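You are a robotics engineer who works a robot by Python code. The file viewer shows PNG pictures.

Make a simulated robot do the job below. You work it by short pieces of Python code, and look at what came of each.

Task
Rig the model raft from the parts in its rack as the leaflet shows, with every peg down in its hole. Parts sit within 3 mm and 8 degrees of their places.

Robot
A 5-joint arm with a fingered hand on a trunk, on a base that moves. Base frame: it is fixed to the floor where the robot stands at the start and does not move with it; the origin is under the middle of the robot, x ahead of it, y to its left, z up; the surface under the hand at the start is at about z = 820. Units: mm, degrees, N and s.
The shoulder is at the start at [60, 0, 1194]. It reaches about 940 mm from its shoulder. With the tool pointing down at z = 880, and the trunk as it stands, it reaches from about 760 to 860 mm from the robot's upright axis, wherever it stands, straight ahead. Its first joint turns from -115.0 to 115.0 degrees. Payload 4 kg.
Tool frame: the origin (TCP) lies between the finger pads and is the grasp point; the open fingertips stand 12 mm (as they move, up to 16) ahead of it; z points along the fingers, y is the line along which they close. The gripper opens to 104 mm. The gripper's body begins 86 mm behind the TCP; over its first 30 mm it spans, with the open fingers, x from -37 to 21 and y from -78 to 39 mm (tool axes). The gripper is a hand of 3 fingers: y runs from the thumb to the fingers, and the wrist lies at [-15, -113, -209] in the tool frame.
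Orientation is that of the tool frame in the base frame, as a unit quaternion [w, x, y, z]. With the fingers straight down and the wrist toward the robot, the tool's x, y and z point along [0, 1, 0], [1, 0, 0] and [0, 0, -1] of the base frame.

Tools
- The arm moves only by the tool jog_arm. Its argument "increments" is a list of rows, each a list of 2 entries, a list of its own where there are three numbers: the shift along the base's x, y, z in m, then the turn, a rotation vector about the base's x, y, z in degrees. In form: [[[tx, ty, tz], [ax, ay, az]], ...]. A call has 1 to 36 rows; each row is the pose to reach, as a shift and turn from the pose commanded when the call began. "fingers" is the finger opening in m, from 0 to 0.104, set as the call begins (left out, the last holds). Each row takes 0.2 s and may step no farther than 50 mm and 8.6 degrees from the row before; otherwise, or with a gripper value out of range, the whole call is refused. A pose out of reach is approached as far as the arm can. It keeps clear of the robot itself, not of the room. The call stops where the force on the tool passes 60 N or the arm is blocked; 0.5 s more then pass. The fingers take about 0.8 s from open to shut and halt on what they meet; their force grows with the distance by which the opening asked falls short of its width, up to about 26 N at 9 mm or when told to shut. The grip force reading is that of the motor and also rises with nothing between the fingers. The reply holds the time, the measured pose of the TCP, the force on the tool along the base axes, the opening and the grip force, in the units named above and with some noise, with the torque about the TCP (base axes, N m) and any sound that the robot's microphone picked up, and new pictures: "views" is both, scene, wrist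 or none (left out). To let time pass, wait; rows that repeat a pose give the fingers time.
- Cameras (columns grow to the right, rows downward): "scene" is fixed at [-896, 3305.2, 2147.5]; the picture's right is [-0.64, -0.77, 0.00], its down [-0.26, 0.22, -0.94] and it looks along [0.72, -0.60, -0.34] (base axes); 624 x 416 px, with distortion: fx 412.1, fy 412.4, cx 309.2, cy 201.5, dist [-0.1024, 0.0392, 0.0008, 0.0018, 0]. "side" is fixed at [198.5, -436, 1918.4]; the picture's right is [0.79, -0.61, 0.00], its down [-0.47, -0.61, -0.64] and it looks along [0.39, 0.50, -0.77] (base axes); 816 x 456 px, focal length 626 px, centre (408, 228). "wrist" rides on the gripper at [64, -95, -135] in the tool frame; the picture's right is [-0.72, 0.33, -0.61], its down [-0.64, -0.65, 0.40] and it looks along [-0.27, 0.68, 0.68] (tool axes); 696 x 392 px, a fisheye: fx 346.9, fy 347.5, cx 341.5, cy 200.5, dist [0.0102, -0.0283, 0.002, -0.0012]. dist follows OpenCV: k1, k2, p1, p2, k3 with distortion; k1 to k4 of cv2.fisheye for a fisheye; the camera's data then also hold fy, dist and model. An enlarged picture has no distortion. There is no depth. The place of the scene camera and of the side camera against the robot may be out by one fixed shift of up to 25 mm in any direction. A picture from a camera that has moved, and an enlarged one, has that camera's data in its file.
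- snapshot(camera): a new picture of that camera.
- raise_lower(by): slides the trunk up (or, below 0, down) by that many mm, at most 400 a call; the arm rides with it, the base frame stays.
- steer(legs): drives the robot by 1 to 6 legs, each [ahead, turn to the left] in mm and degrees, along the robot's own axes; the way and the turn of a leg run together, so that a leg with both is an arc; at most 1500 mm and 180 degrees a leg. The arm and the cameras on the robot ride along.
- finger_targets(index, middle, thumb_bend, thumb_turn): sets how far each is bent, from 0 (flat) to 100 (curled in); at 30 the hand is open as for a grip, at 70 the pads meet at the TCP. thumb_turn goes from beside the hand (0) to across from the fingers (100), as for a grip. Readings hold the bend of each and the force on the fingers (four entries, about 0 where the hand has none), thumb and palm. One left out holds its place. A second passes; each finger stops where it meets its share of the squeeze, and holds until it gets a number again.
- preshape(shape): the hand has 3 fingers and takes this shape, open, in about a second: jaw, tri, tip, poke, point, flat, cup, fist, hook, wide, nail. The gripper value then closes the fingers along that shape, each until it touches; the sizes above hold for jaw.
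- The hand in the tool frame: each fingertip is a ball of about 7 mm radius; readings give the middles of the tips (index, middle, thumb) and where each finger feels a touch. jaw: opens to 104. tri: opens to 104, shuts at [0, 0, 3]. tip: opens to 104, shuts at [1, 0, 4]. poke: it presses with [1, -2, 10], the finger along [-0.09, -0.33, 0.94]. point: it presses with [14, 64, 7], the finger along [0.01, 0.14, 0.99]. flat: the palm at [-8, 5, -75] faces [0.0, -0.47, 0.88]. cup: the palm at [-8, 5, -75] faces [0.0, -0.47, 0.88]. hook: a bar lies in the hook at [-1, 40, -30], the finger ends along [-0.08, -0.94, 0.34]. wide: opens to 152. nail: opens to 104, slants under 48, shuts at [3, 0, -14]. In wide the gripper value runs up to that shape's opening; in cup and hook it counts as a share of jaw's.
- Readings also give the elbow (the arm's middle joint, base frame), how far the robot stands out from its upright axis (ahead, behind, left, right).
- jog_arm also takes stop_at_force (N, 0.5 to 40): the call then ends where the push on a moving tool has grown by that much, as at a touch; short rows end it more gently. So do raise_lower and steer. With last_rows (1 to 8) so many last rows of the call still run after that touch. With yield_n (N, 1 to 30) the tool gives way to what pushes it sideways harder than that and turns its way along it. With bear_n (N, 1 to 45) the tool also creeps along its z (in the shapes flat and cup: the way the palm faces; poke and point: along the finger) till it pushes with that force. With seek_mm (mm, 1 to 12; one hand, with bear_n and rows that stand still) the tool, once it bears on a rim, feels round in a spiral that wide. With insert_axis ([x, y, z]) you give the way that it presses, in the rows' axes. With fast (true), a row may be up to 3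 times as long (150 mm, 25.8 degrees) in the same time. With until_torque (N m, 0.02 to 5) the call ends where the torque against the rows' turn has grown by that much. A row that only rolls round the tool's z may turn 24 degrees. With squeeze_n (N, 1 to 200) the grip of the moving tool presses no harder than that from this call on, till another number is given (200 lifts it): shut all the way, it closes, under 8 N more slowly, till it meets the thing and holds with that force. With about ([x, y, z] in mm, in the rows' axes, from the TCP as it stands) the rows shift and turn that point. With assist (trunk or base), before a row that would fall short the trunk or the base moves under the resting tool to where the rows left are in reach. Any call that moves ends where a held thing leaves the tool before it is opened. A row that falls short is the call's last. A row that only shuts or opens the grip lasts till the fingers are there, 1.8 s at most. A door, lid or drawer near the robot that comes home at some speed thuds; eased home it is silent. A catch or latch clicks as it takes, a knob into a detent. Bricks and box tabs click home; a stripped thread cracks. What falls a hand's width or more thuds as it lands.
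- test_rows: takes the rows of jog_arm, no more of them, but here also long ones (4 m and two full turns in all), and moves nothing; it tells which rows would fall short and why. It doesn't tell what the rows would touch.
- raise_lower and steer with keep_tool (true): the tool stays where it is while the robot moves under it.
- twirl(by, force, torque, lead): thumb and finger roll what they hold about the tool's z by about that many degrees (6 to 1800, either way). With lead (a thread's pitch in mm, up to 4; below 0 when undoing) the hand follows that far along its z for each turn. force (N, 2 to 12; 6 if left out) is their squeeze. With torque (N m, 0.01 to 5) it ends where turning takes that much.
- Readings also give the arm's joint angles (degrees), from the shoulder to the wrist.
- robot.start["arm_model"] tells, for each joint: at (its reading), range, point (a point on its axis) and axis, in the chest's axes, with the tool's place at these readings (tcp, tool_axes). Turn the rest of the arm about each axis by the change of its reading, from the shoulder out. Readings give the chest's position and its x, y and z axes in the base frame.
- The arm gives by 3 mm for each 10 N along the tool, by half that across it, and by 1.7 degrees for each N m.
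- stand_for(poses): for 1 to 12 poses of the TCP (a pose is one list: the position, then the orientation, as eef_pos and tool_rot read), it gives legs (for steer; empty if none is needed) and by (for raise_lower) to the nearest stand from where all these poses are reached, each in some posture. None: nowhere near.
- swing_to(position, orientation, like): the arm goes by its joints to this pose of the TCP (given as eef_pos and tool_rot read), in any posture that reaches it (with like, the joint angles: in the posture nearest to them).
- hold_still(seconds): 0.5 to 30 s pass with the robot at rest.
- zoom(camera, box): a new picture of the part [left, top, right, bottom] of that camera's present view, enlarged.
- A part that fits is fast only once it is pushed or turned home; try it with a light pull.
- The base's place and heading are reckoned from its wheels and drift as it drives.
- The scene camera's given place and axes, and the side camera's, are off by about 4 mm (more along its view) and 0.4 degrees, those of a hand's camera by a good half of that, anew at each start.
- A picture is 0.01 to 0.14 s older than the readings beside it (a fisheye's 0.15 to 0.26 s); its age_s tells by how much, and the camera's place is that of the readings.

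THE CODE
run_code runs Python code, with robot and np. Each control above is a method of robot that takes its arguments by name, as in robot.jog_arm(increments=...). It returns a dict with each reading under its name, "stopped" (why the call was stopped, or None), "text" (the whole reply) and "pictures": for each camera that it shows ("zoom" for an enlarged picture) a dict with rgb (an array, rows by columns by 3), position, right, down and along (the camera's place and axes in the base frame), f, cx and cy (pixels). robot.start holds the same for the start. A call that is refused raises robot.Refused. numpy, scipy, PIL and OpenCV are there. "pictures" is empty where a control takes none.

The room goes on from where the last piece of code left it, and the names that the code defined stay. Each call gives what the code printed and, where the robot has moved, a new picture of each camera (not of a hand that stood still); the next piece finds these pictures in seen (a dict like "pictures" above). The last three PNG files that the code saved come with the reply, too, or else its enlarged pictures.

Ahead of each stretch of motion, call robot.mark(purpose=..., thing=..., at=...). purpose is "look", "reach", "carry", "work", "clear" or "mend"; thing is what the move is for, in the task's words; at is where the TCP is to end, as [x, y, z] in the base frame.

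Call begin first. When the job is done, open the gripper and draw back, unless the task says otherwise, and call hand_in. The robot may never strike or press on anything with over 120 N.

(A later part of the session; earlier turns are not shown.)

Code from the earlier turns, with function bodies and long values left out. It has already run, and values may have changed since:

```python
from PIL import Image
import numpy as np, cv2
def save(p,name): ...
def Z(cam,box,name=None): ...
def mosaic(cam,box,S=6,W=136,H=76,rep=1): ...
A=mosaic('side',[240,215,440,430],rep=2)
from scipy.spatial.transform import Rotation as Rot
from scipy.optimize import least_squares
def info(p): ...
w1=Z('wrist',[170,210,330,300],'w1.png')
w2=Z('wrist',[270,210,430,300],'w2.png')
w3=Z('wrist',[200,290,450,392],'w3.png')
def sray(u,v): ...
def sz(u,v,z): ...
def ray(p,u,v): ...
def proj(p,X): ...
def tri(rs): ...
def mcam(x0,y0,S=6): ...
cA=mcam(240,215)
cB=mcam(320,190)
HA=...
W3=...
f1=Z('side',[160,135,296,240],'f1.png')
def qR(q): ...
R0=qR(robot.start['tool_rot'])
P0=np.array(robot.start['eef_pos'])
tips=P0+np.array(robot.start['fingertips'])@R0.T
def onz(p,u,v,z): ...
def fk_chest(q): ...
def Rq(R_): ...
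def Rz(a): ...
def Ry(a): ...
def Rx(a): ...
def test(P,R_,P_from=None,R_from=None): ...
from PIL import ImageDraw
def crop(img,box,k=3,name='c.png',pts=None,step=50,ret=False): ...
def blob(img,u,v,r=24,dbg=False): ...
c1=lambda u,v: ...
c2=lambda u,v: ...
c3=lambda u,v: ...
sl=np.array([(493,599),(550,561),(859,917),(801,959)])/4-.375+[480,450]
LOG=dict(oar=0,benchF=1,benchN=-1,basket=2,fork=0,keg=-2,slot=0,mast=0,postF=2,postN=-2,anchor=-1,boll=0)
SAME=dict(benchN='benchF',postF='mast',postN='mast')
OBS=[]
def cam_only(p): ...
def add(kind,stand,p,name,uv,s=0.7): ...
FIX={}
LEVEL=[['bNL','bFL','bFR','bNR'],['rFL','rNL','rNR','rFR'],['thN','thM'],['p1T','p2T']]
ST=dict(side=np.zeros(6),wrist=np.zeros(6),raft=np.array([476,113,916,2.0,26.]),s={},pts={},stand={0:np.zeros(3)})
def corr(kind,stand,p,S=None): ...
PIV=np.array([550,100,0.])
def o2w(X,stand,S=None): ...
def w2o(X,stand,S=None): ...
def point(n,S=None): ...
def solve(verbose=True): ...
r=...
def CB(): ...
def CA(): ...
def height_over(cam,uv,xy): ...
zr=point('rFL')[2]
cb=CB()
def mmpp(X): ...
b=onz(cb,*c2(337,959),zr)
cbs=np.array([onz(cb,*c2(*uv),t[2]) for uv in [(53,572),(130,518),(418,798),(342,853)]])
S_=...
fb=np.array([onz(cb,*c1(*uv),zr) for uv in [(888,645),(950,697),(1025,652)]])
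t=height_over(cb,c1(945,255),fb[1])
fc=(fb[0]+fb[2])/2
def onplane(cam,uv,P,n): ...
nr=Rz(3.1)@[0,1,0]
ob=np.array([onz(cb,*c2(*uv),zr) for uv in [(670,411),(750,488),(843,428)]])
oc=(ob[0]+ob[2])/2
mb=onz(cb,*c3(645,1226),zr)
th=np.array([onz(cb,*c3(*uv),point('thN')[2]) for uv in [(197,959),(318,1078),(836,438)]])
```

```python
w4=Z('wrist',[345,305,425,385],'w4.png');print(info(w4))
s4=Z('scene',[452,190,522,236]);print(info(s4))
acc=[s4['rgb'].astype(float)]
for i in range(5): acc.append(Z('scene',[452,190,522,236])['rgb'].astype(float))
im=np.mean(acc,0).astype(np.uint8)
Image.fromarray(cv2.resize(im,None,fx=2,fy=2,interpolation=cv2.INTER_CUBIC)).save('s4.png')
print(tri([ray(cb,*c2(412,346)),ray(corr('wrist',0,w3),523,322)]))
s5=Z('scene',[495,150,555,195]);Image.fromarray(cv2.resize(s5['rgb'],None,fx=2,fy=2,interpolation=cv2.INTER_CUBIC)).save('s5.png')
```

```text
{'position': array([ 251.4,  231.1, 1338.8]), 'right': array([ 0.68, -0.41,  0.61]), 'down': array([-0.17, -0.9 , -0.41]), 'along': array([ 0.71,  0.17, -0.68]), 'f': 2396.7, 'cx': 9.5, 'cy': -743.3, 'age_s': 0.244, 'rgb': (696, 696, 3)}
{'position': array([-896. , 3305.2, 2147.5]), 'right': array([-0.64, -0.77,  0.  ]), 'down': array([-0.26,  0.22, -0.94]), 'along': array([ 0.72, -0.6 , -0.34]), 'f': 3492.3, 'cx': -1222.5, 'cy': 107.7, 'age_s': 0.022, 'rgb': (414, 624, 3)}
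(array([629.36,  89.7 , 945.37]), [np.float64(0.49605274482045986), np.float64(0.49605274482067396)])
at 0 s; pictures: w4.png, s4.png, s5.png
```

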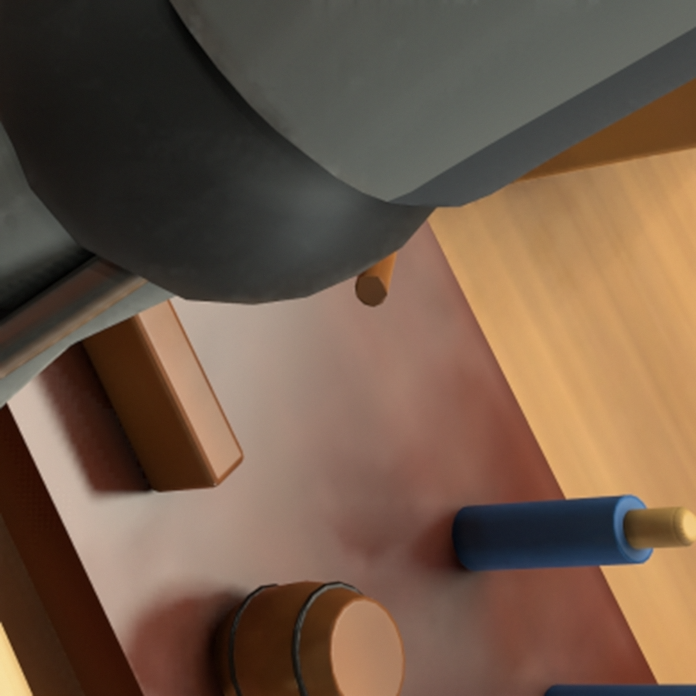

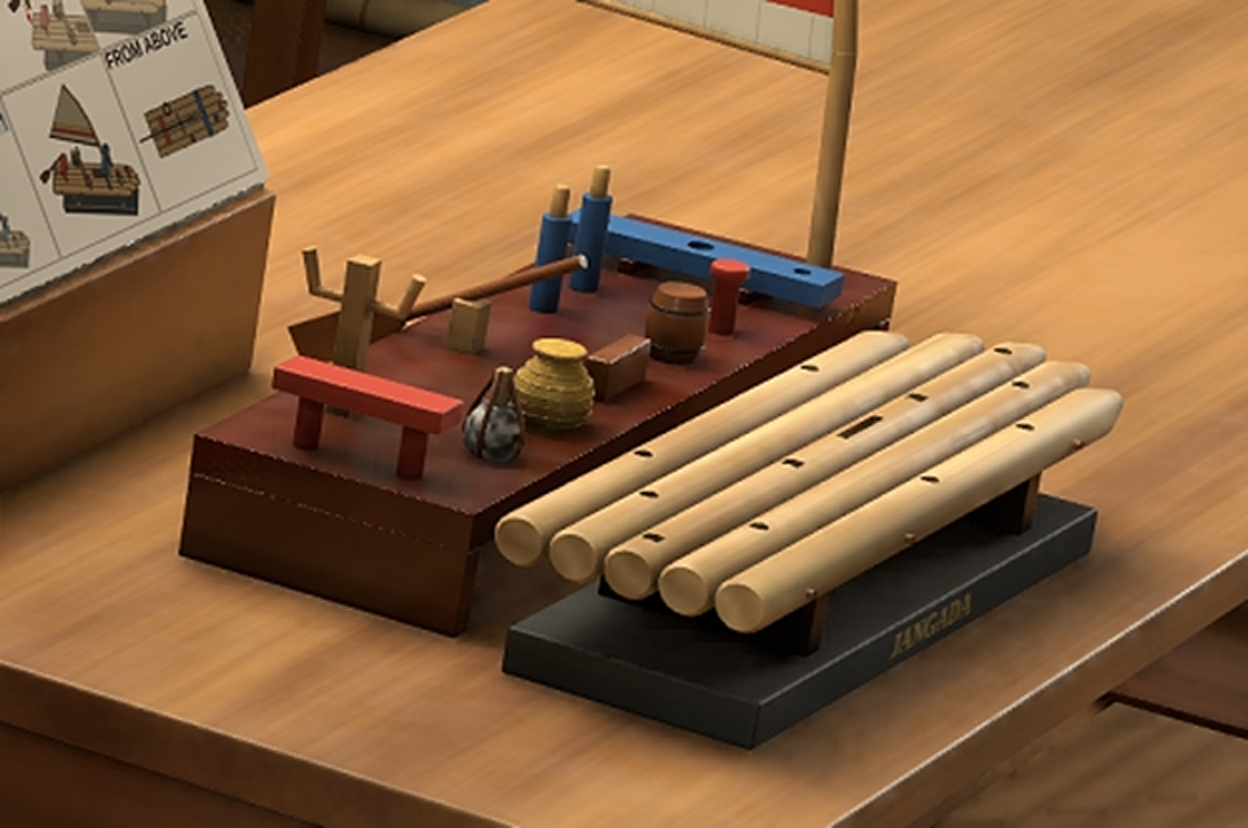

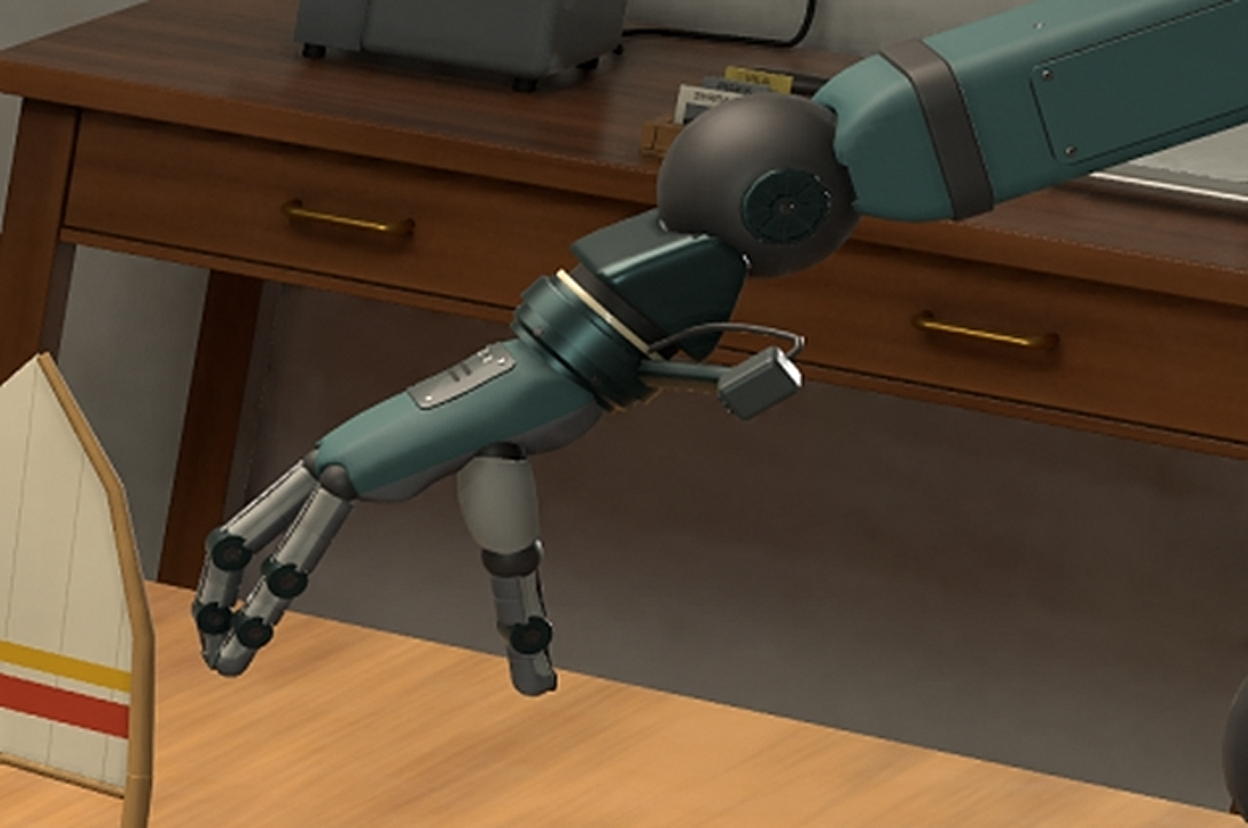

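```python
RAX=np.array([0,0.6018,0.7987]);RAX/=np.linalg.norm(RAX)
WT=np.array([15.0,113.5,209.2])   # TCP from wrist, tool axes
LAST=dict(robot.start);CMD=dict(P=P0.copy(),R=R0.copy());STAND=0
def shoulder(r=None):
    r=r or LAST;ax=np.array(r['chest axes']);return np.array(r['chest position'])+ax[0]*60
def heading(r=None):
    r=r or LAST;ax=np.array(r['chest axes']);return np.degrees(np.arctan2(ax[0][1],ax[0][0]))
def ut(beta,phi=0): return Rx(phi)@np.array([-np.sin(np.radians(beta)),0,-np.cos(np.radians(beta))])
def poseR(P,u,sh=None):
    sh=shoulder() if sh is None else sh
    u=np.array(u)/np.linalg.norm(u);e1=RAX-(RAX@u)*u;e1/=np.linalg.norm(e1);e2=np.cross(u,e1)
    R1=np.array([e1,e2,u]) # tool->arm plane frame
    lat=(R1@WT)[1];d=np.array(P[:2])-sh[:2]
    a=np.degrees(np.arctan2(d[1],d[0])-np.arcsin(lat/np.linalg.norm(d)))
    return Rz(a)@R1
def yaw(R_): return np.degrees(np.arctan2(R_[1,1],R_[0,1]))
def joints(P,R_,sh=None,hd=None):
    sh=shoulder() if sh is None else sh;hd=heading() if hd is None else hd
    W=np.array(P)-R_@WT-sh;rad=np.hypot(*W[:2]);a=np.degrees(np.arctan2(W[1],W[0]))
    L1,L2=341.5,356.5;D=np.hypot(rad,W[2])
    if D>L1+L2: return ('far',D)
    bend=180-np.degrees(np.arccos((L1**2+L2**2-D**2)/(2*L1*L2)))
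    up=np.degrees(np.arctan2(rad,W[2])-np.arccos((L1**2+D**2-L2**2)/(2*L1*D)))
    q2=up-6.3;q4=bend+12.3;ra=R_@RAX;pit=np.degrees(np.arctan2(np.hypot(*ra[:2]),ra[2]))
    return np.round([-(a-hd),q2,q4,pit-q2-q4,D],1)
print(joints(P0,R0),yaw(poseR(P0,R0[2])),yaw(R0))
from scipy.interpolate import PchipInterpolator
def plan(wps,P_s=None,u_s=None,step=35,astep=6,ease=True):
    """wps: list of (P,u); returns poses along a smooth path"""
    P_s=CMD['P'] if P_s is None else P_s;u_s=CMD['R'][2] if u_s is None else u_s
    Ps=np.array([P_s]+[w[0] for w in wps],float);Us=np.array([u_s]+[w[1] for w in wps],float)
    seg=np.maximum(np.linalg.norm(np.diff(Ps,axis=0),axis=1),1e-3)+60*np.linalg.norm(np.diff(Us,axis=0),axis=1)
    t=np.r_[0,np.cumsum(seg)];fP=PchipInterpolator(t,Ps);fU=PchipInterpolator(t,Us)
    tt=np.linspace(0,t[-1],300);PP=fP(tt);RR=[poseR(p,u) for p,u in zip(PP,fU(tt))]
    c=np.r_[0,np.cumsum([max(np.linalg.norm(PP[i+1]-PP[i])/step,np.degrees(Rot.from_matrix(RR[i+1]@RR[i].T).magnitude())/astep,1e-9) for i in range(299)])]
    if ease:
        n=int(np.ceil(c[-1]))+2;v=np.minimum(np.minimum(np.arange(1,n+1),np.arange(n,0,-1))/2.5,1)
        while c[-1]/v.sum()>1.05: n+=1;v=np.minimum(np.minimum(np.arange(1,n+1),np.arange(n,0,-1))/2.5,1)
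    else: n=max(1,int(np.ceil(c[-1]-1e-6)));v=np.ones(n)
    ts=np.interp(np.cumsum(v)/v.sum()*c[-1],c,tt)
    return [(fP(x),poseR(fP(x),fU(x))) for x in ts]
def rows_of(poses): return [[[float(x) for x in (p-CMD['P'])/1000],[float(x) for x in Rot.from_matrix(R_@CMD['R'].T).as_rotvec(degrees=True)]] for p,R_ in poses]
for azr,dist,z,b in [(71,660,900,20),(88,660,920,0),(110,520,925,-15),(55,600,930,0)]:
    sh=shoulder();pts=[(sh*[1,1,0]+Rz(a)@[d,0,zz],ut(bb)) for a,d,zz,bb in [((35+azr)/2,(385+dist)/2,1100,b/2),(azr,dist,z,b)]]
    ps=plan(pts);print(len(ps),joints(*ps[-1]),robot.test_rows(increments=rows_of(ps))['text'].split('\n')[0])
wc=Z('wrist',[90,160,150,220]);Image.fromarray(wc['rgb']).save('c1.png');sc_=Z('side',[180,235,316,311]);Image.fromarray(sc_['rgb']).save('c2.png')
cs=corr('side',0,mcam(0,0,1));print('dehum',onz(cs,158,230,0),onz(cs,235,190,0),'cab',onz(cs,250,182,0),'wall',onz(cs,60,185,0))
```

```text
[-35.2 -17.5 132.6  27.9 347.6] 34.65621181478066 34.71755930924609
17 [-71.5  53.2  90.8  -5.4 540.7] every row is in reach
20 [-86.7  51.4  88.3   3.3 550.1] every row is in reach
21 [-106.9   36.7  123.2  -19.4  395.9] would fall short: row 20, 21 (row 20: the arm would meet the robot's body; short by 25.0 mm and 2.0 degrees; the last pose is in reach with the trunk moved by 100.0 mm; with assist the robot looks for a place from which the rows are in reach)
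13 [-53.6  43.3 103.3  -3.6 489.3] every row is in reach
dehum [ 364.65 1395.76    0.  ] [ 705.38 1405.81    0.  ] cab [ 776.79 1408.97    0.  ] wall [ 137.54 1873.41    0.  ]
at 0 s; pictures: scene, wrist, side, c1.png, c2.png
```

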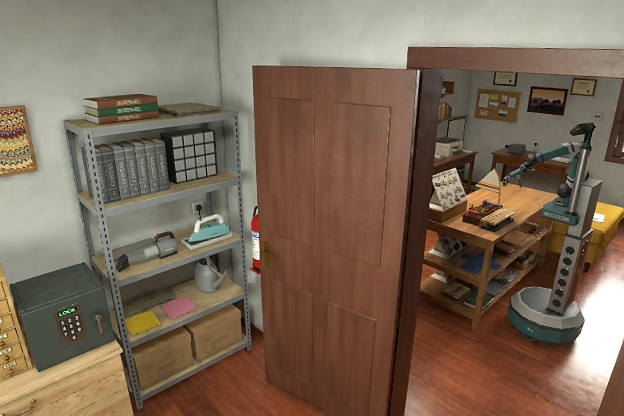

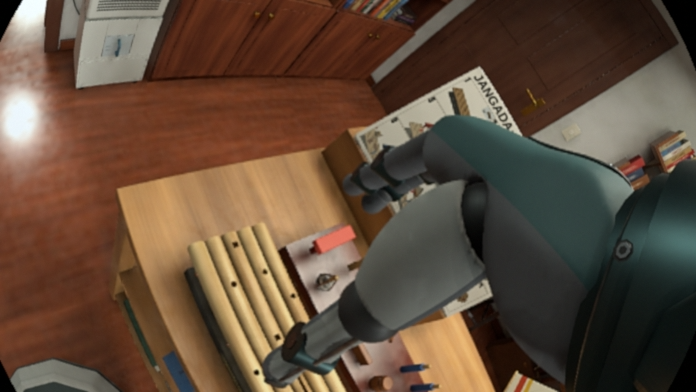

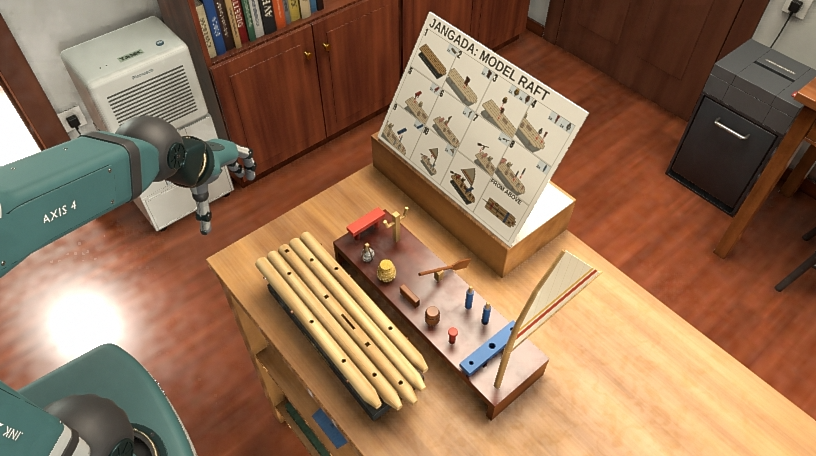

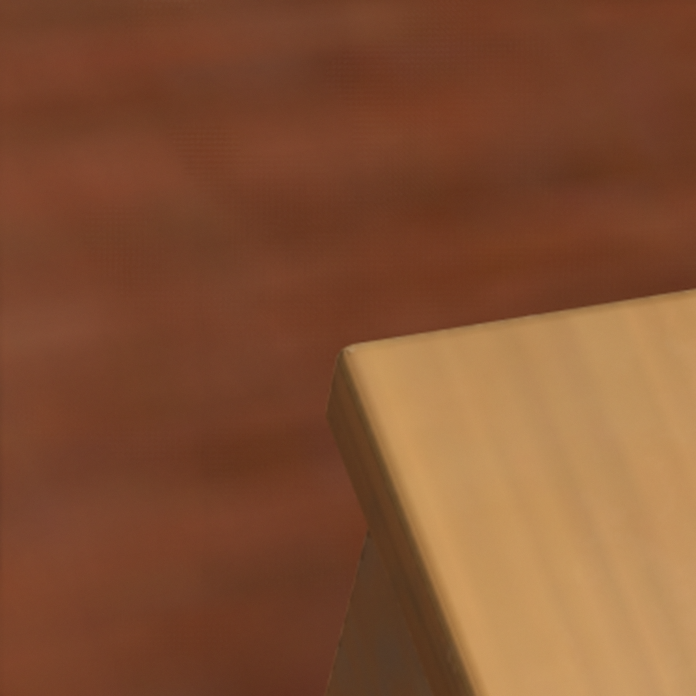

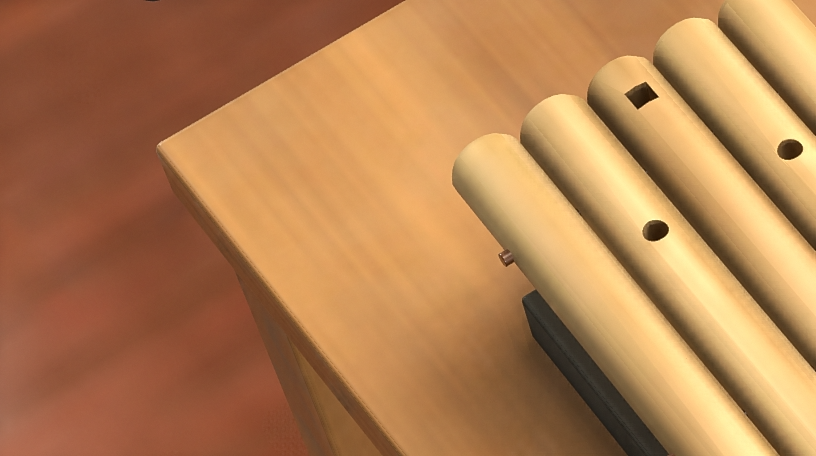

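```python
add('wrist',0,wc,'tcorner',(343,346),3);add('side',0,sc_,'tcorner',(157,146),1.5)
solve(False);print(point('tcorner'),onz(corr('side',0,sc_),400,448,point('tcorner')[2]),onz(CA(),625,1289,point('tcorner')[2]))
RACKYAW=3.1
def mism(sh,Pp,Pq,b,turn=None):
    turn=ST['raft'][3]-RACKYAW if turn is None else turn
    y1=yaw(poseR(Pp,ut(b),sh));y2=yaw(poseR(Pq,ut(b),sh));return round(y1,1),round(y2-y1-turn,1)
for ys in (200,250,280,300,330,360):
    sh=np.array([-15,ys,1194.])
    print(ys,'board',[mism(sh,[604,102,900],point('slot')+[0,14,15],b) for b in (12,16,20)],'bench',[mism(sh,[635.4,275.8,920],(point('benchF')+point('benchN'))/2,b) for b in (0,5)],'fork',mism(sh,[672,221,950],point('fork'),8))
```

```text
[343.72 470.35 816.48] [352.66 303.37 816.48] [371.28 -25.66 816.48]
200 board [(np.float64(6.2), np.float64(1.1)), (np.float64(11.2), np.float64(1.2)), (np.float64(15.9), np.float64(1.2))] bench [(np.float64(5.3), np.float64(2.1)), (np.float64(12.4), np.float64(2.2))] fork (np.float64(11.7), np.float64(-3.4))
250 board [(np.float64(1.8), np.float64(-0.1)), (np.float64(6.8), np.float64(0.0)), (np.float64(11.5), np.float64(0.1))] bench [(np.float64(1.0), np.float64(0.6)), (np.float64(8.0), np.float64(0.8))] fork (np.float64(7.5), np.float64(-5.0))
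280 board [(np.float64(-0.8), np.float64(-0.7)), (np.float64(4.2), np.float64(-0.6)), (np.float64(8.9), np.float64(-0.5))] bench [(np.float64(-1.7), np.float64(-0.3)), (np.float64(5.4), np.float64(-0.1))] fork (np.float64(5.0), np.float64(-5.9))
300 board [(np.float64(-2.5), np.float64(-1.1)), (np.float64(2.5), np.float64(-1.0)), (np.float64(7.2), np.float64(-0.9))] bench [(np.float64(-3.5), np.float64(-0.9)), (np.float64(3.6), np.float64(-0.7))] fork (np.float64(3.4), np.float64(-6.5))
330 board [(np.float64(-5.0), np.float64(-1.6)), (np.float64(0.0), np.float64(-1.5)), (np.float64(4.7), np.float64(-1.5))] bench [(np.float64(-6.1), np.float64(-1.7)), (np.float64(1.0), np.float64(-1.6))] fork (np.float64(0.9), np.float64(-7.3))
360 board [(np.float64(-7.4), np.float64(-2.1)), (np.float64(-2.4), np.float64(-2.0)), (np.float64(2.2), np.float64(-1.9))] bench [(np.float64(-8.7), np.float64(-2.6)), (np.float64(-1.6), np.float64(-2.4))] fork (np.float64(-1.5), np.float64(-8.0))
at 0 s; pictures: none, as the robot has not moved
```

```python
def upd(r,sync=False,show=True):
    global LAST
    LAST=r
    if sync or r.get('stopped'):
        CMD['P']=np.array(r['eef_pos'],float);CMD['R']=qR(r['tool_rot'])
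    if show: brief(r)
    return r
def meas(r=None):
    r=r or LAST;return np.array(r['eef_pos'],float),qR(r['tool_rot'])
def brief(r):
    P,R_=meas(r)
    print('t',r['time'],'stop',r['stopped'],'P',P,'dP',P-CMD['P'],'dR',Rot.from_matrix(R_@CMD['R'].T).as_rotvec(degrees=True),'yaw %.1f'%yaw(R_),'F',r['contact_force'],'open',r['opening'],'grip',r['grasp_force'],'ff',r['finger forces'])
robot.mark(purpose='reach',thing='centreboard',at=[604,102,900])
r=robot.steer(legs=[[-8,-87],[-344,0]]);upd(r,True);print(r['text'])
r=robot.preshape(shape='tip');upd(r,True);print(r['text'])
print(shoulder(),heading())
```

```text
t 6.1 stop None P [ 232.5   16.  1203.6] dP [0. 0. 0.] dR [0. 0. 0.] yaw -49.1 F [-0.1, -0.6, 0.1] open 103.7 grip 0.1 ff [0.0, 0.0, 0.0, 0.1, 0.0, 0.0]
time: 6.1
eef_pos: [232.5, 16.0, 1203.6]
tool_rot: [-0.001, 0.937, 0.349, 0.005]
contact_force: [-0.1, -0.6, 0.1]
ft_torque: [0.0, -0.01, 0.0]
opening: 103.7
grasp_force: 0.1
shape: jaw
bend: [30.0, 30.0, 30.0, 97.0]
finger forces: [0.0, 0.0, 0.0, 0.1, 0.0, 0.0]
fingertips: [[5.9, 57.5, 2.8], [-10.6, 59.5, 3.8], [-0.4, -59.2, 2.4]]
joint angles: [-35.2, -17.4, 0.0, 132.5, 0.0, 27.9, 0.7]
elbow: [-78.6, 342.2, 1528.6]
trunk travel left (down, up): [-707.0, 283.0]
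robot x, y, heading: [-37.5, 350.3, -84.1]
stands out: [439.0, 286.0, 326.0, 326.0]
chest position: [-40.6, 353.6, 1194.2]
chest axes: [[0.1064, -0.9943, 0.0007], [0.9943, 0.1064, -0.0001], [0.0001, 0.0007, 1.0]]
t 7.0 stop None P [ 232.8   13.1 1202.2] dP [0. 0. 0.] dR [0. 0. 0.] yaw -49.1 F [0.3, 0.0, -0.1] open 103.4 grip 0.0 ff [0.0, 0.1, 0.0, 0.0, 0.1, 0.1]
time: 7.0
eef_pos: [232.8, 13.1, 1202.2]
tool_rot: [-0.001, 0.937, 0.349, 0.005]
contact_force: [0.3, 0.0, -0.1]
ft_torque: [-0.03, -0.06, -0.01]
opening: 103.4
grasp_force: 0.0
shape: tip
bend: [31.0, 92.0, 30.0, 97.0]
finger forces: [0.0, 0.1, 0.0, 0.0, 0.1, 0.1]
fingertips: [[1.3, 57.7, 2.7], [-9.1, -3.6, -46.4], [-0.4, -59.2, 2.4]]
joint angles: [-35.2, -17.4, 0.0, 132.5, 0.0, 27.9, 0.7]
elbow: [-78.6, 342.2, 1528.6]
trunk travel left (down, up): [-707.0, 283.0]
robot x, y, heading: [-37.5, 350.1, -84.1]
stands out: [424.0, 286.0, 326.0, 326.0]
chest position: [-39.5, 353.1, 1195.6]
chest axes: [[0.1065, -0.9943, 0.0], [0.9943, 0.1065, -0.0001], [0.0001, 0.0, 1.0]]
[ -33.11  293.44 1195.6 ] -83.88632762635179
at 7 s; pictures: scene, wrist, side
```

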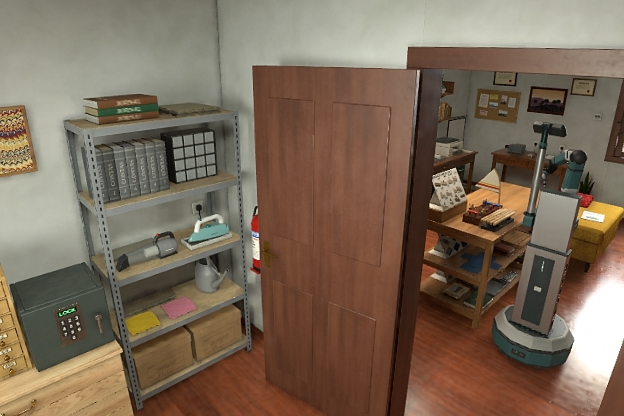

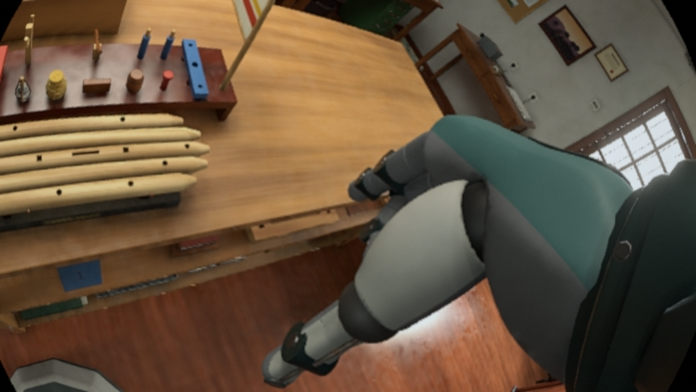

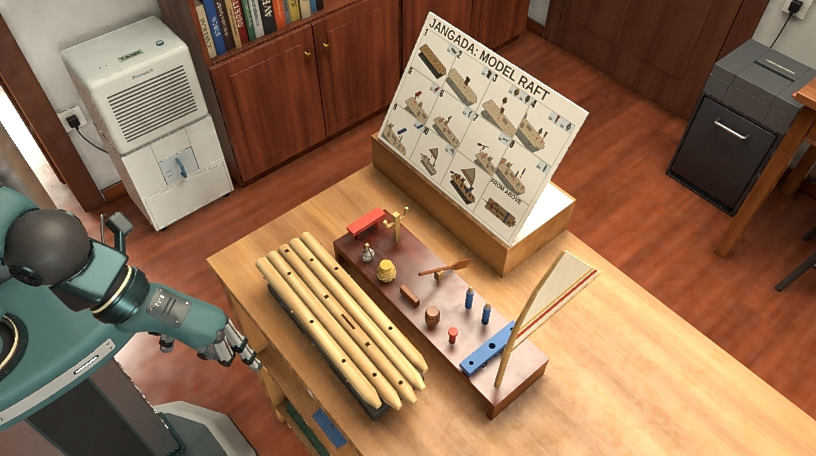

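```python
KD=np.array([0.0102,-0.0283,0.002,-0.0012])
def fproj(p,X):
    d=np.atleast_2d(X)-p['position'];x,y,z=d@p['right'],d@p['down'],d@p['along']
    r=np.hypot(x,y);th=np.arctan2(r,z);td=th*(1+KD[0]*th**2+KD[1]*th**4+KD[2]*th**6+KD[3]*th**8)
    return np.stack([341.5+346.9*td*x/r,200.5+347.5*td*y/r],1)
def wsnap(): return robot.snapshot(camera='wrist')['pictures']['wrist']
def wz(X,size=116,name=None,p=None):
    p=p or wsnap();c=fproj(corr('wrist',STAND,p),X).mean(0)
    x0=int(np.clip(c[0]-size/2,0,696-size));y0=int(np.clip(c[1]-size/2,0,392-size))
    return Z('wrist',[x0,y0,x0+size,y0+size],name)
def szm(X,w=136,name=None):
    c=np.atleast_2d(proj(corr('side',0,mcam(0,0,1)),X)).mean(0);h=int(round(w*456/816))
    x0=int(np.clip(c[0]-w/2,0,816-w));y0=int(np.clip(c[1]-h/2,0,456-h))
    return Z('side',[x0,y0,x0+w,y0+h],name)
def over(p,kind,pts,name=None,k=1,lines=(),box=None):
    c=corr(kind,STAND if kind=='wrist' else 0,p)
    box=box or (0,0,p['rgb'].shape[1],p['rgb'].shape[0])
    im=crop(p['rgb'],box,k,pts=proj(c,np.array(pts)) if len(pts) else None,ret=True,step=100 if k<2 else 50)
    d=ImageDraw.Draw(im)
    for ln in lines:
        uv=(proj(c,np.array(ln))-box[:2]+.5)*k;d.line([tuple(x) for x in uv],fill=(0,255,255))
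    if name: im.save(name)
    return im
STAND=1;ST['stand'][1]=np.zeros(3)
allp=lambda:[point(n) for n in list(LOG)+list(ST['pts'])]
a1=wz(point('slot')+[0,-20,0],130);a2=wz([610,110,900],130);a3=wz([640,-60,900],130)
for i,a in enumerate((a1,a2,a3)): over(a,'wrist',allp(),f'c{i+1}.png',k=2);print(info(a))
```

```text
{'position': array([ 217.2,  125.6, 1338.3]), 'right': array([-0.33, -0.72,  0.61]), 'down': array([-0.91,  0.08, -0.41]), 'along': array([ 0.25, -0.69, -0.68]), 'f': 926.8, 'cx': 1202.2, 'cy': 537.9, 'age_s': 0.234, 'rgb': (696, 696, 3)}
{'position': array([ 217.2,  125.6, 1338.3]), 'right': array([-0.33, -0.72,  0.61]), 'down': array([-0.91,  0.08, -0.41]), 'along': array([ 0.25, -0.69, -0.68]), 'f': 666.3, 'cx': 1101.9, 'cy': 722.2, 'age_s': 0.234, 'rgb': (696, 696, 3)}
{'position': array([ 217.2,  125.6, 1338.3]), 'right': array([-0.33, -0.72,  0.61]), 'down': array([-0.91,  0.08, -0.41]), 'along': array([ 0.25, -0.69, -0.68]), 'f': 1168.7, 'cx': 1022.2, 'cy': 900.5, 'age_s': 0.234, 'rgb': (696, 696, 3)}
at 7 s; pictures: c1.png, c2.png, c3.png
```

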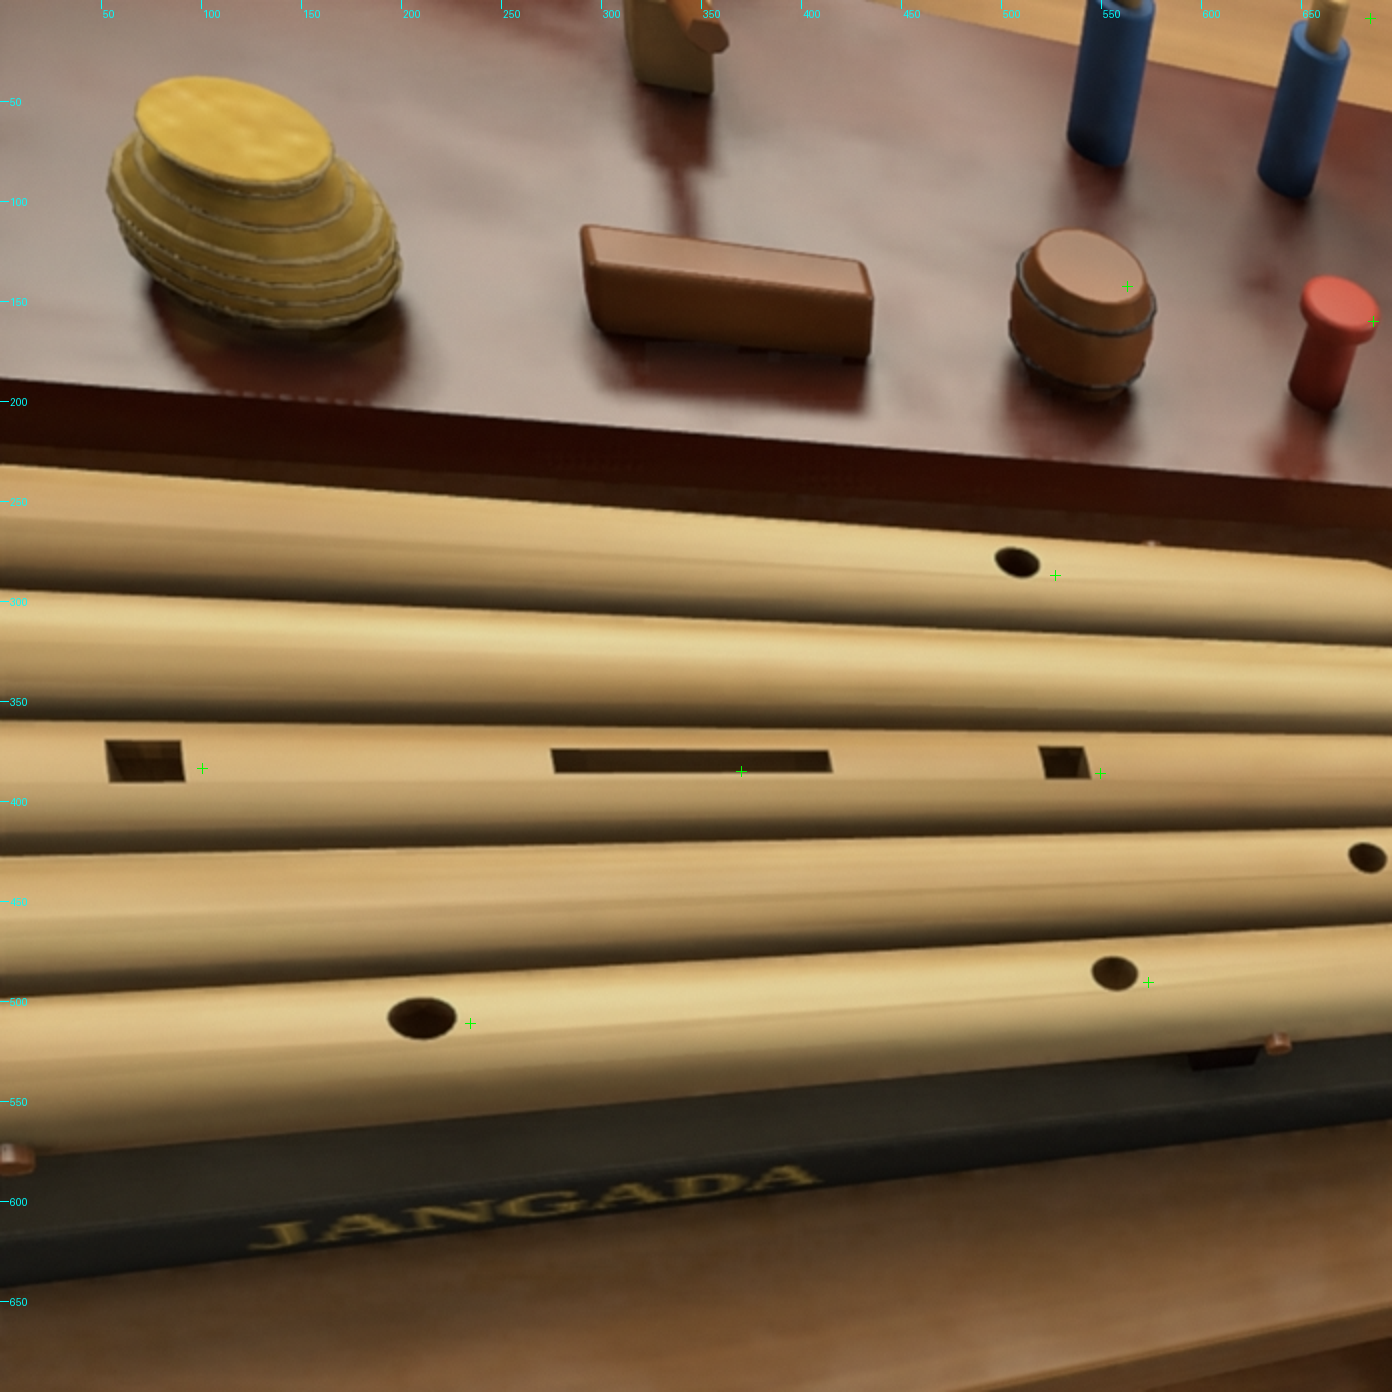

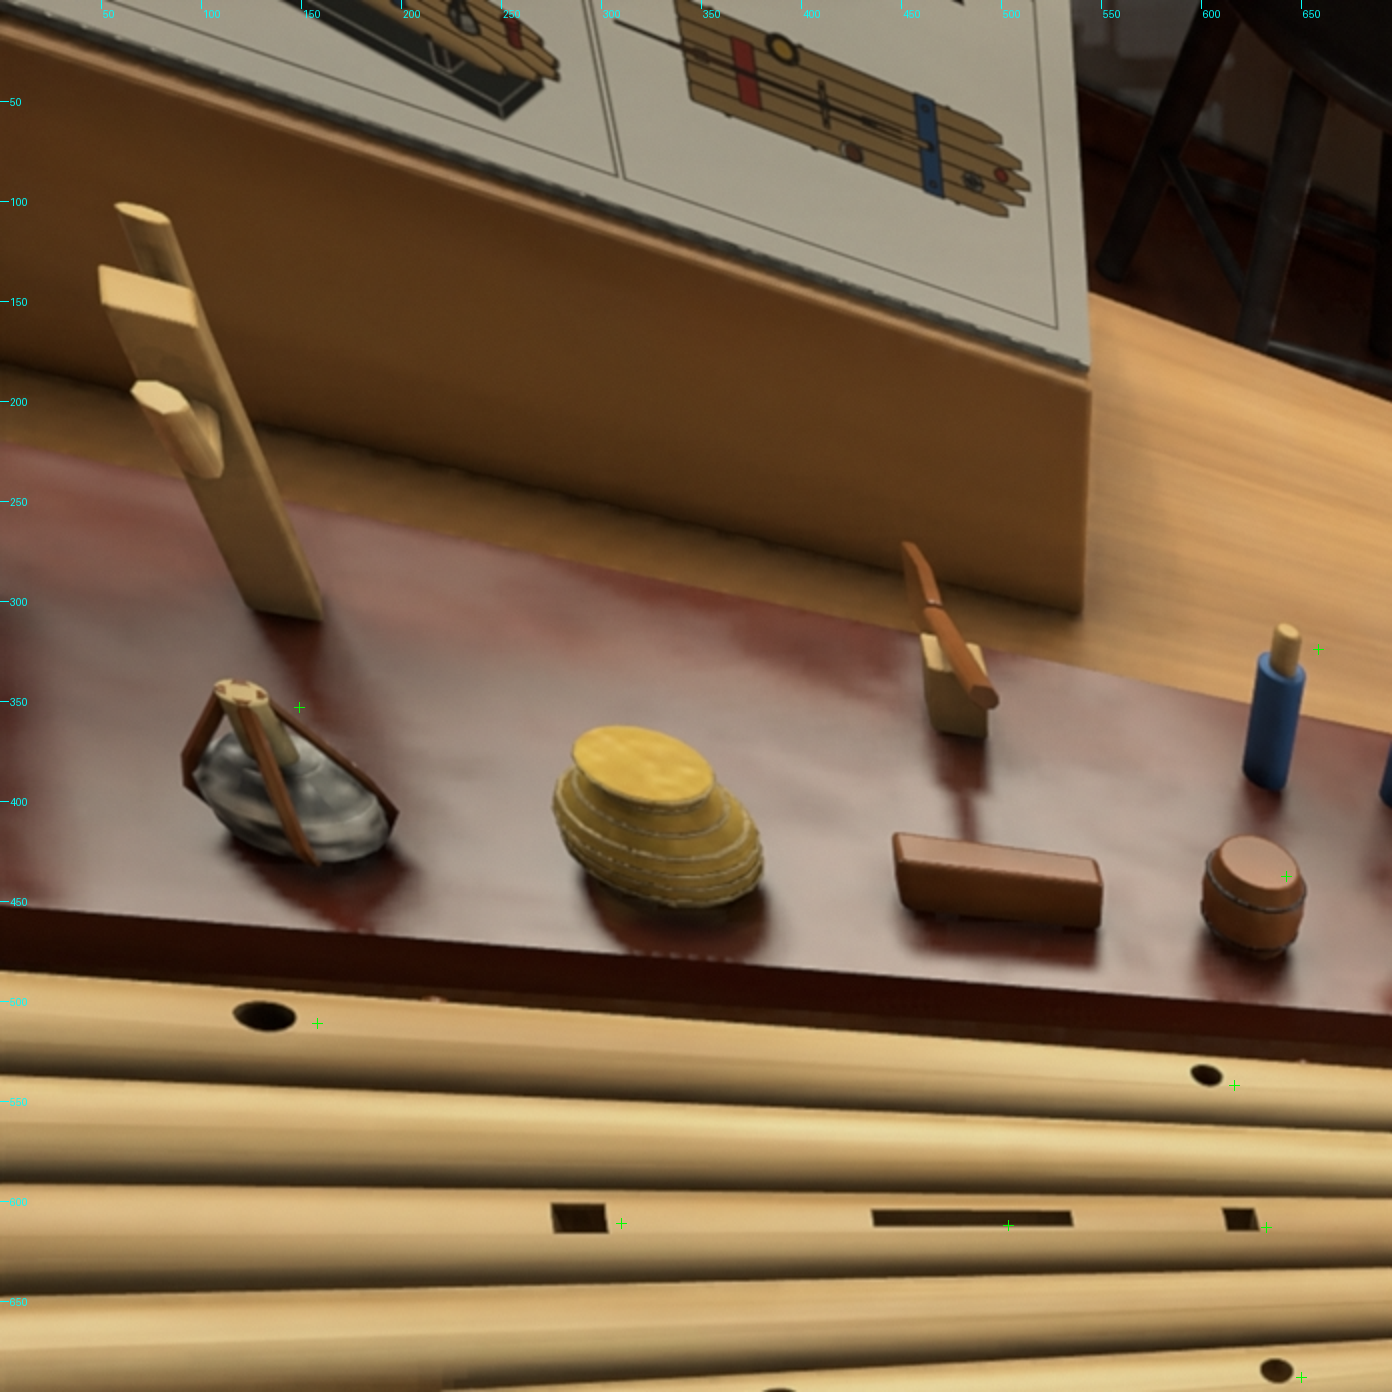

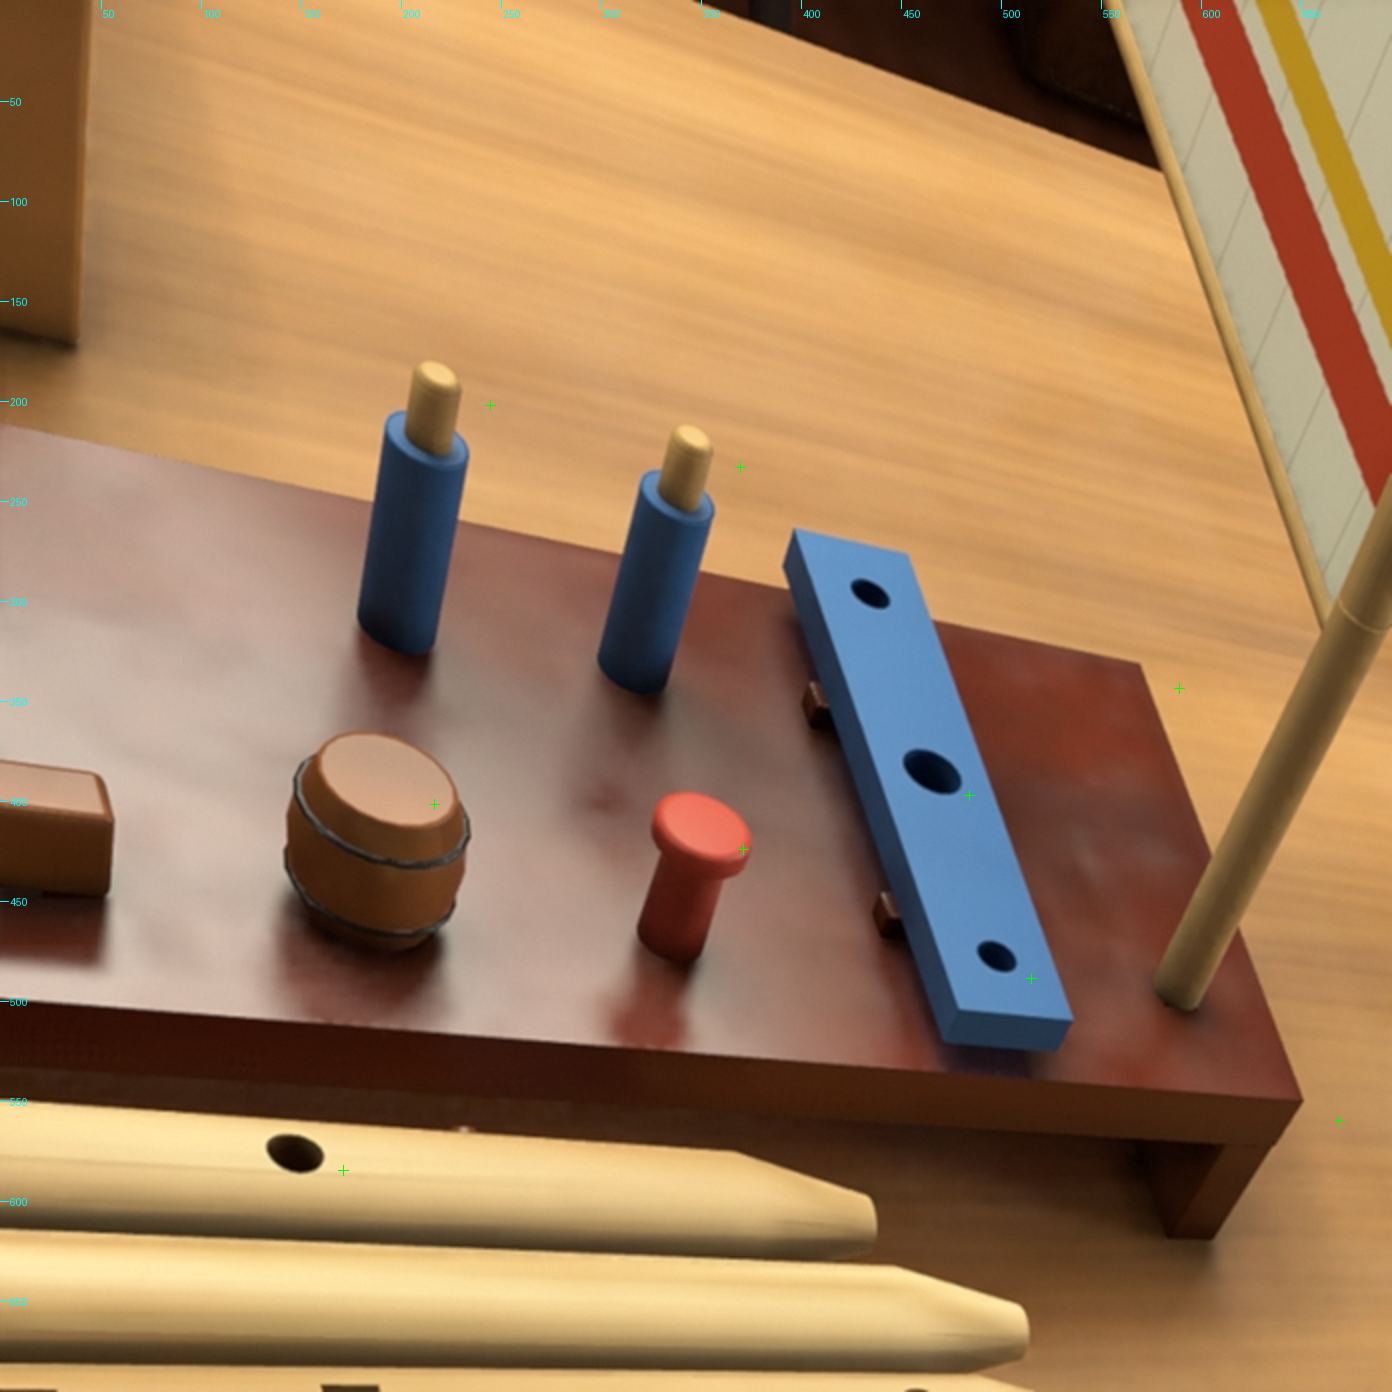

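```python
h=lambda u,v,k=2:((u+.5)/k-.5,(v+.5)/k-.5)
def addblob(p,n,uv,r=26,s=0.7,kind='wrist'):
    c,cnt=blob(p['rgb'],*uv,r=r);add(kind,STAND if kind=='wrist' else 0,p,n,c,s)
for n,uv in dict(fork=(145,761),keg=(422,1018),postF=(1017,562),mast=(1064,762),postN=(1114,973)).items(): addblob(a1,n,h(*uv),r=30)
addblob(a1,'anchor',h(1367,857),r=14)
for n,uv in dict(basket=(265,1016),fork=(580,1218),postF=(1206,1075)).items(): addblob(a2,n,h(*uv))
for n,uv in dict(cb0=(580,224),cb2=(866,259),kegT=(1089,266),bollT=(1338,298),baskT=(234,128),oarH=(713,38)).items(): add('wrist',1,a1,n,h(*uv),1.3)
OBS[:]=[o for o in OBS if o[3] not in('cb0','cb2')]
for n,uv in dict(anchT=(241,692),baskT=(643,763),fkA=(99,266),fkB=(191,288),fkC=(197,328),fkD=(102,303),fkN=(158,396),fkF=(142,212),oarH=(984,697),fkBase=(322,621),oarBase=(987,738)).items(): add('wrist',1,a2,n,h(*uv),1.2)
for n,uv in dict(p1T=(436,374),p2T=(691,437),kegT=(388,779),bollT=(701,824),thN=(996,956),thM=(932,771),thF=(869,593),rFR=(1141,663),rNR=(1303,1100),thA=(960,1009),thB=(1073,1019),thC=(794,528)).items(): add('wrist',1,a3,n,h(*uv),1.2)
for n,uv in dict(baskT=c1(772,1100),oarH=c2(412,346),fkA=c1(953,141),fkB=c1(1020,200),fkC=c1(945,255),fkD=c1(874,196),fkN=c1(751,331),fkF=c1(1140,83),fkBase=c1(950,697),oarBase=c2(750,488),thA=c3(197,959),thB=c3(318,1078),thC=c3(836,438)).items(): add('side',0,cB,n,uv,1.0)
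add('wrist',0,w4,'oarH',(371,290),1.5)
LEVEL+= [['thN','thF','thA','thB','thC'],['fkA','fkB','fkC','fkD'],['rFL','fkBase','oarBase']]
solve()
for n in ST['pts']: print(n,point(n))
```

```text
rms 0.3582588019254827
side [  0.19   0.63 -10.48  -0.18  -0.02  -0.27] [2.82 5.36 5.91 0.11 0.14 0.14]
wrist [-0.39  0.18 -0.27 -0.17 -0.   -0.01] [1.27 1.16 1.31 0.12 0.09 0.12]
raft [475.62 104.92 908.1    1.7   26.02] [1.75 1.37 3.9  0.17 0.24]
{'oar': 210.4, 'benchF': 160.4, 'basket': 112.3, 'fork': 70.3, 'keg': 42.3, 'mast': -59.9, 'anchor': -114.9, 'boll': -154.9}
{0: array([0., 0., 0.]), 1: array([-0.9 , -7.58, -0.6 ])}
bNL [593.07 284.18 922.93]
bFL [676.32 289.1  922.94]
bFR [677.78 266.07 922.93]
bNR [594.9  261.33 922.9 ]
rFL [703.16 302.58 884.81]
rNL [563.62 294.8  884.82]
rNR [ 588.77 -174.09  884.77]
rFR [ 728.37 -166.65  884.8 ]
anchT [597.9  217.46 928.35]
kegT [608.43  22.72 920.05]
bollT [611.78 -31.85 919.59]
thN [602.8  -93.96 904.42]
thM [654.88 -91.25 904.4 ]
p1T [684.47   6.86 949.93]
p2T [686.93 -38.22 949.9 ]
tcorner [343.66 469.15 816.66]
baskT [601.27 157.7  924.45]
oarH [628.99  88.69 945.41]
fkA [678.22 227.61 964.01]
fkB [679.08 216.25 964.04]
fkC [667.72 215.17 963.98]
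fkD [666.72 226.9  964.  ]
fkN [645.12 220.25 962.47]
fkF [700.63 222.89 962.83]
fkBase [667.6  215.49 884.81]
oarBase [674.12  84.6  884.81]
thF [706.8  -88.32 904.42]
thA [586.06 -82.36 904.4 ]
thB [ 587.68 -107.63  904.44]
thC [721.8  -74.73 904.42]
at 7 s; pictures: none, as the robot has not moved
```

```python
def jog(poses,show=True,**kw):
    r=robot.jog_arm(increments=rows_of(poses),**kw)
    if not r['stopped']: CMD['P'],CMD['R']=poses[-1][0].copy(),poses[-1][1].copy()
    upd(r,show=show);return r
def go(wpsW,step=35,astep=6,ease=True,**kw):
    return jog(plan([(w2o(p,STAND),u) for p,u in wpsW],step=step,astep=astep,ease=ease),**kw)
def wyaw(R_): return yaw(R_)+ST['stand'][STAND][2]
def beta_for(PW,want,phi=0):
    bs=np.linspace(-80,89,339);ys=np.array([wyaw(poseR(w2o(PW,STAND),ut(b,phi))) for b in bs]);ys=np.degrees(np.unwrap(np.radians(ys)))
    return float(np.interp(want,ys,bs))
def measW(r=None):
    P,R_=meas(r);return o2w(P,STAND),Rz(ST['stand'][STAND][2])@R_
cb=CB();cbs=np.array([onz(cb,*c2(*uv),905.8) for uv in [(53,572),(130,518),(418,798),(342,853)]]);CBC=cbs.mean(0);print(CBC)
print(np.array([onz(corr('wrist',1,a1),*h(*uv),905.8) for uv in [(580,224),(866,259),(875,298),(585,261)]]))
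G=CBC+Rz(3.2)@[0,14,0];G[2]=901
b=beta_for(G,3.2);print(b,beta_for(point('slot')+[0,14,15],1.7))
u=ut(b);Rg=poseR(w2o(G,STAND),u);hov=G-Rg[:,2]*62
print(hov,joints(w2o(G,STAND),Rg))
r=go([([450,105,1090],ut(b*.7)),(hov,u)],fingers=0.032);print(r['text'])
```

```text
[604.93  87.43 905.8 ]
[[608.65 111.34 905.8 ]
 [612.13  63.7  905.8 ]
 [601.07  63.34 905.8 ]
 [598.85 111.35 905.8 ]]
15.70338321248302 16.208194710273684
[603.04 118.16 960.69] [-67.9  54.1  88.3  -2.1 550.2]
t 10.9 stop None P [604.1 125.6 960.2] dP [ 0.43 -0.69 -0.49] dR [-0.    0.17  0.21] yaw 5.4 F [0.7, -0.2, -0.1] open 33.2 grip 0.0 ff [0.1, 0.0, 0.0, 0.1, 0.0, 0.0]
time: 10.9
eef_pos: [604.1, 125.6, 960.2]
tool_rot: [0.1, 0.667, 0.733, -0.093]
contact_force: [0.7, -0.2, -0.1]
ft_torque: [-0.02, 0.02, 0.01]
opening: 33.2
grasp_force: 0.0
shape: tip
bend: [57.0, 93.0, 57.0, 100.0]
finger forces: [0.1, 0.0, 0.0, 0.1, 0.0, 0.0]
fingertips: [[-0.8, 23.5, 3.7], [-9.5, -3.9, -47.2], [-0.1, -24.0, 2.6]]
joint angles: [-69.3, 46.1, 0.0, 91.1, 0.0, 3.1, -25.1]
elbow: [229.0, 224.3, 1402.7]
joints allow a turn about the tool's z of: [0.0, 0.0]
trunk travel left (down, up): [-707.0, 283.0]
robot x, y, heading: [-37.5, 350.2, -84.1]
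stands out: [315.0, 286.0, 665.0, 326.0]
chest position: [-39.3, 353.3, 1195.6]
chest axes: [[0.1065, -0.9943, 0.0001], [0.9943, 0.1065, -0.0003], [0.0003, 0.0001, 1.0]]
at 11 s; pictures: scene, wrist, side
```

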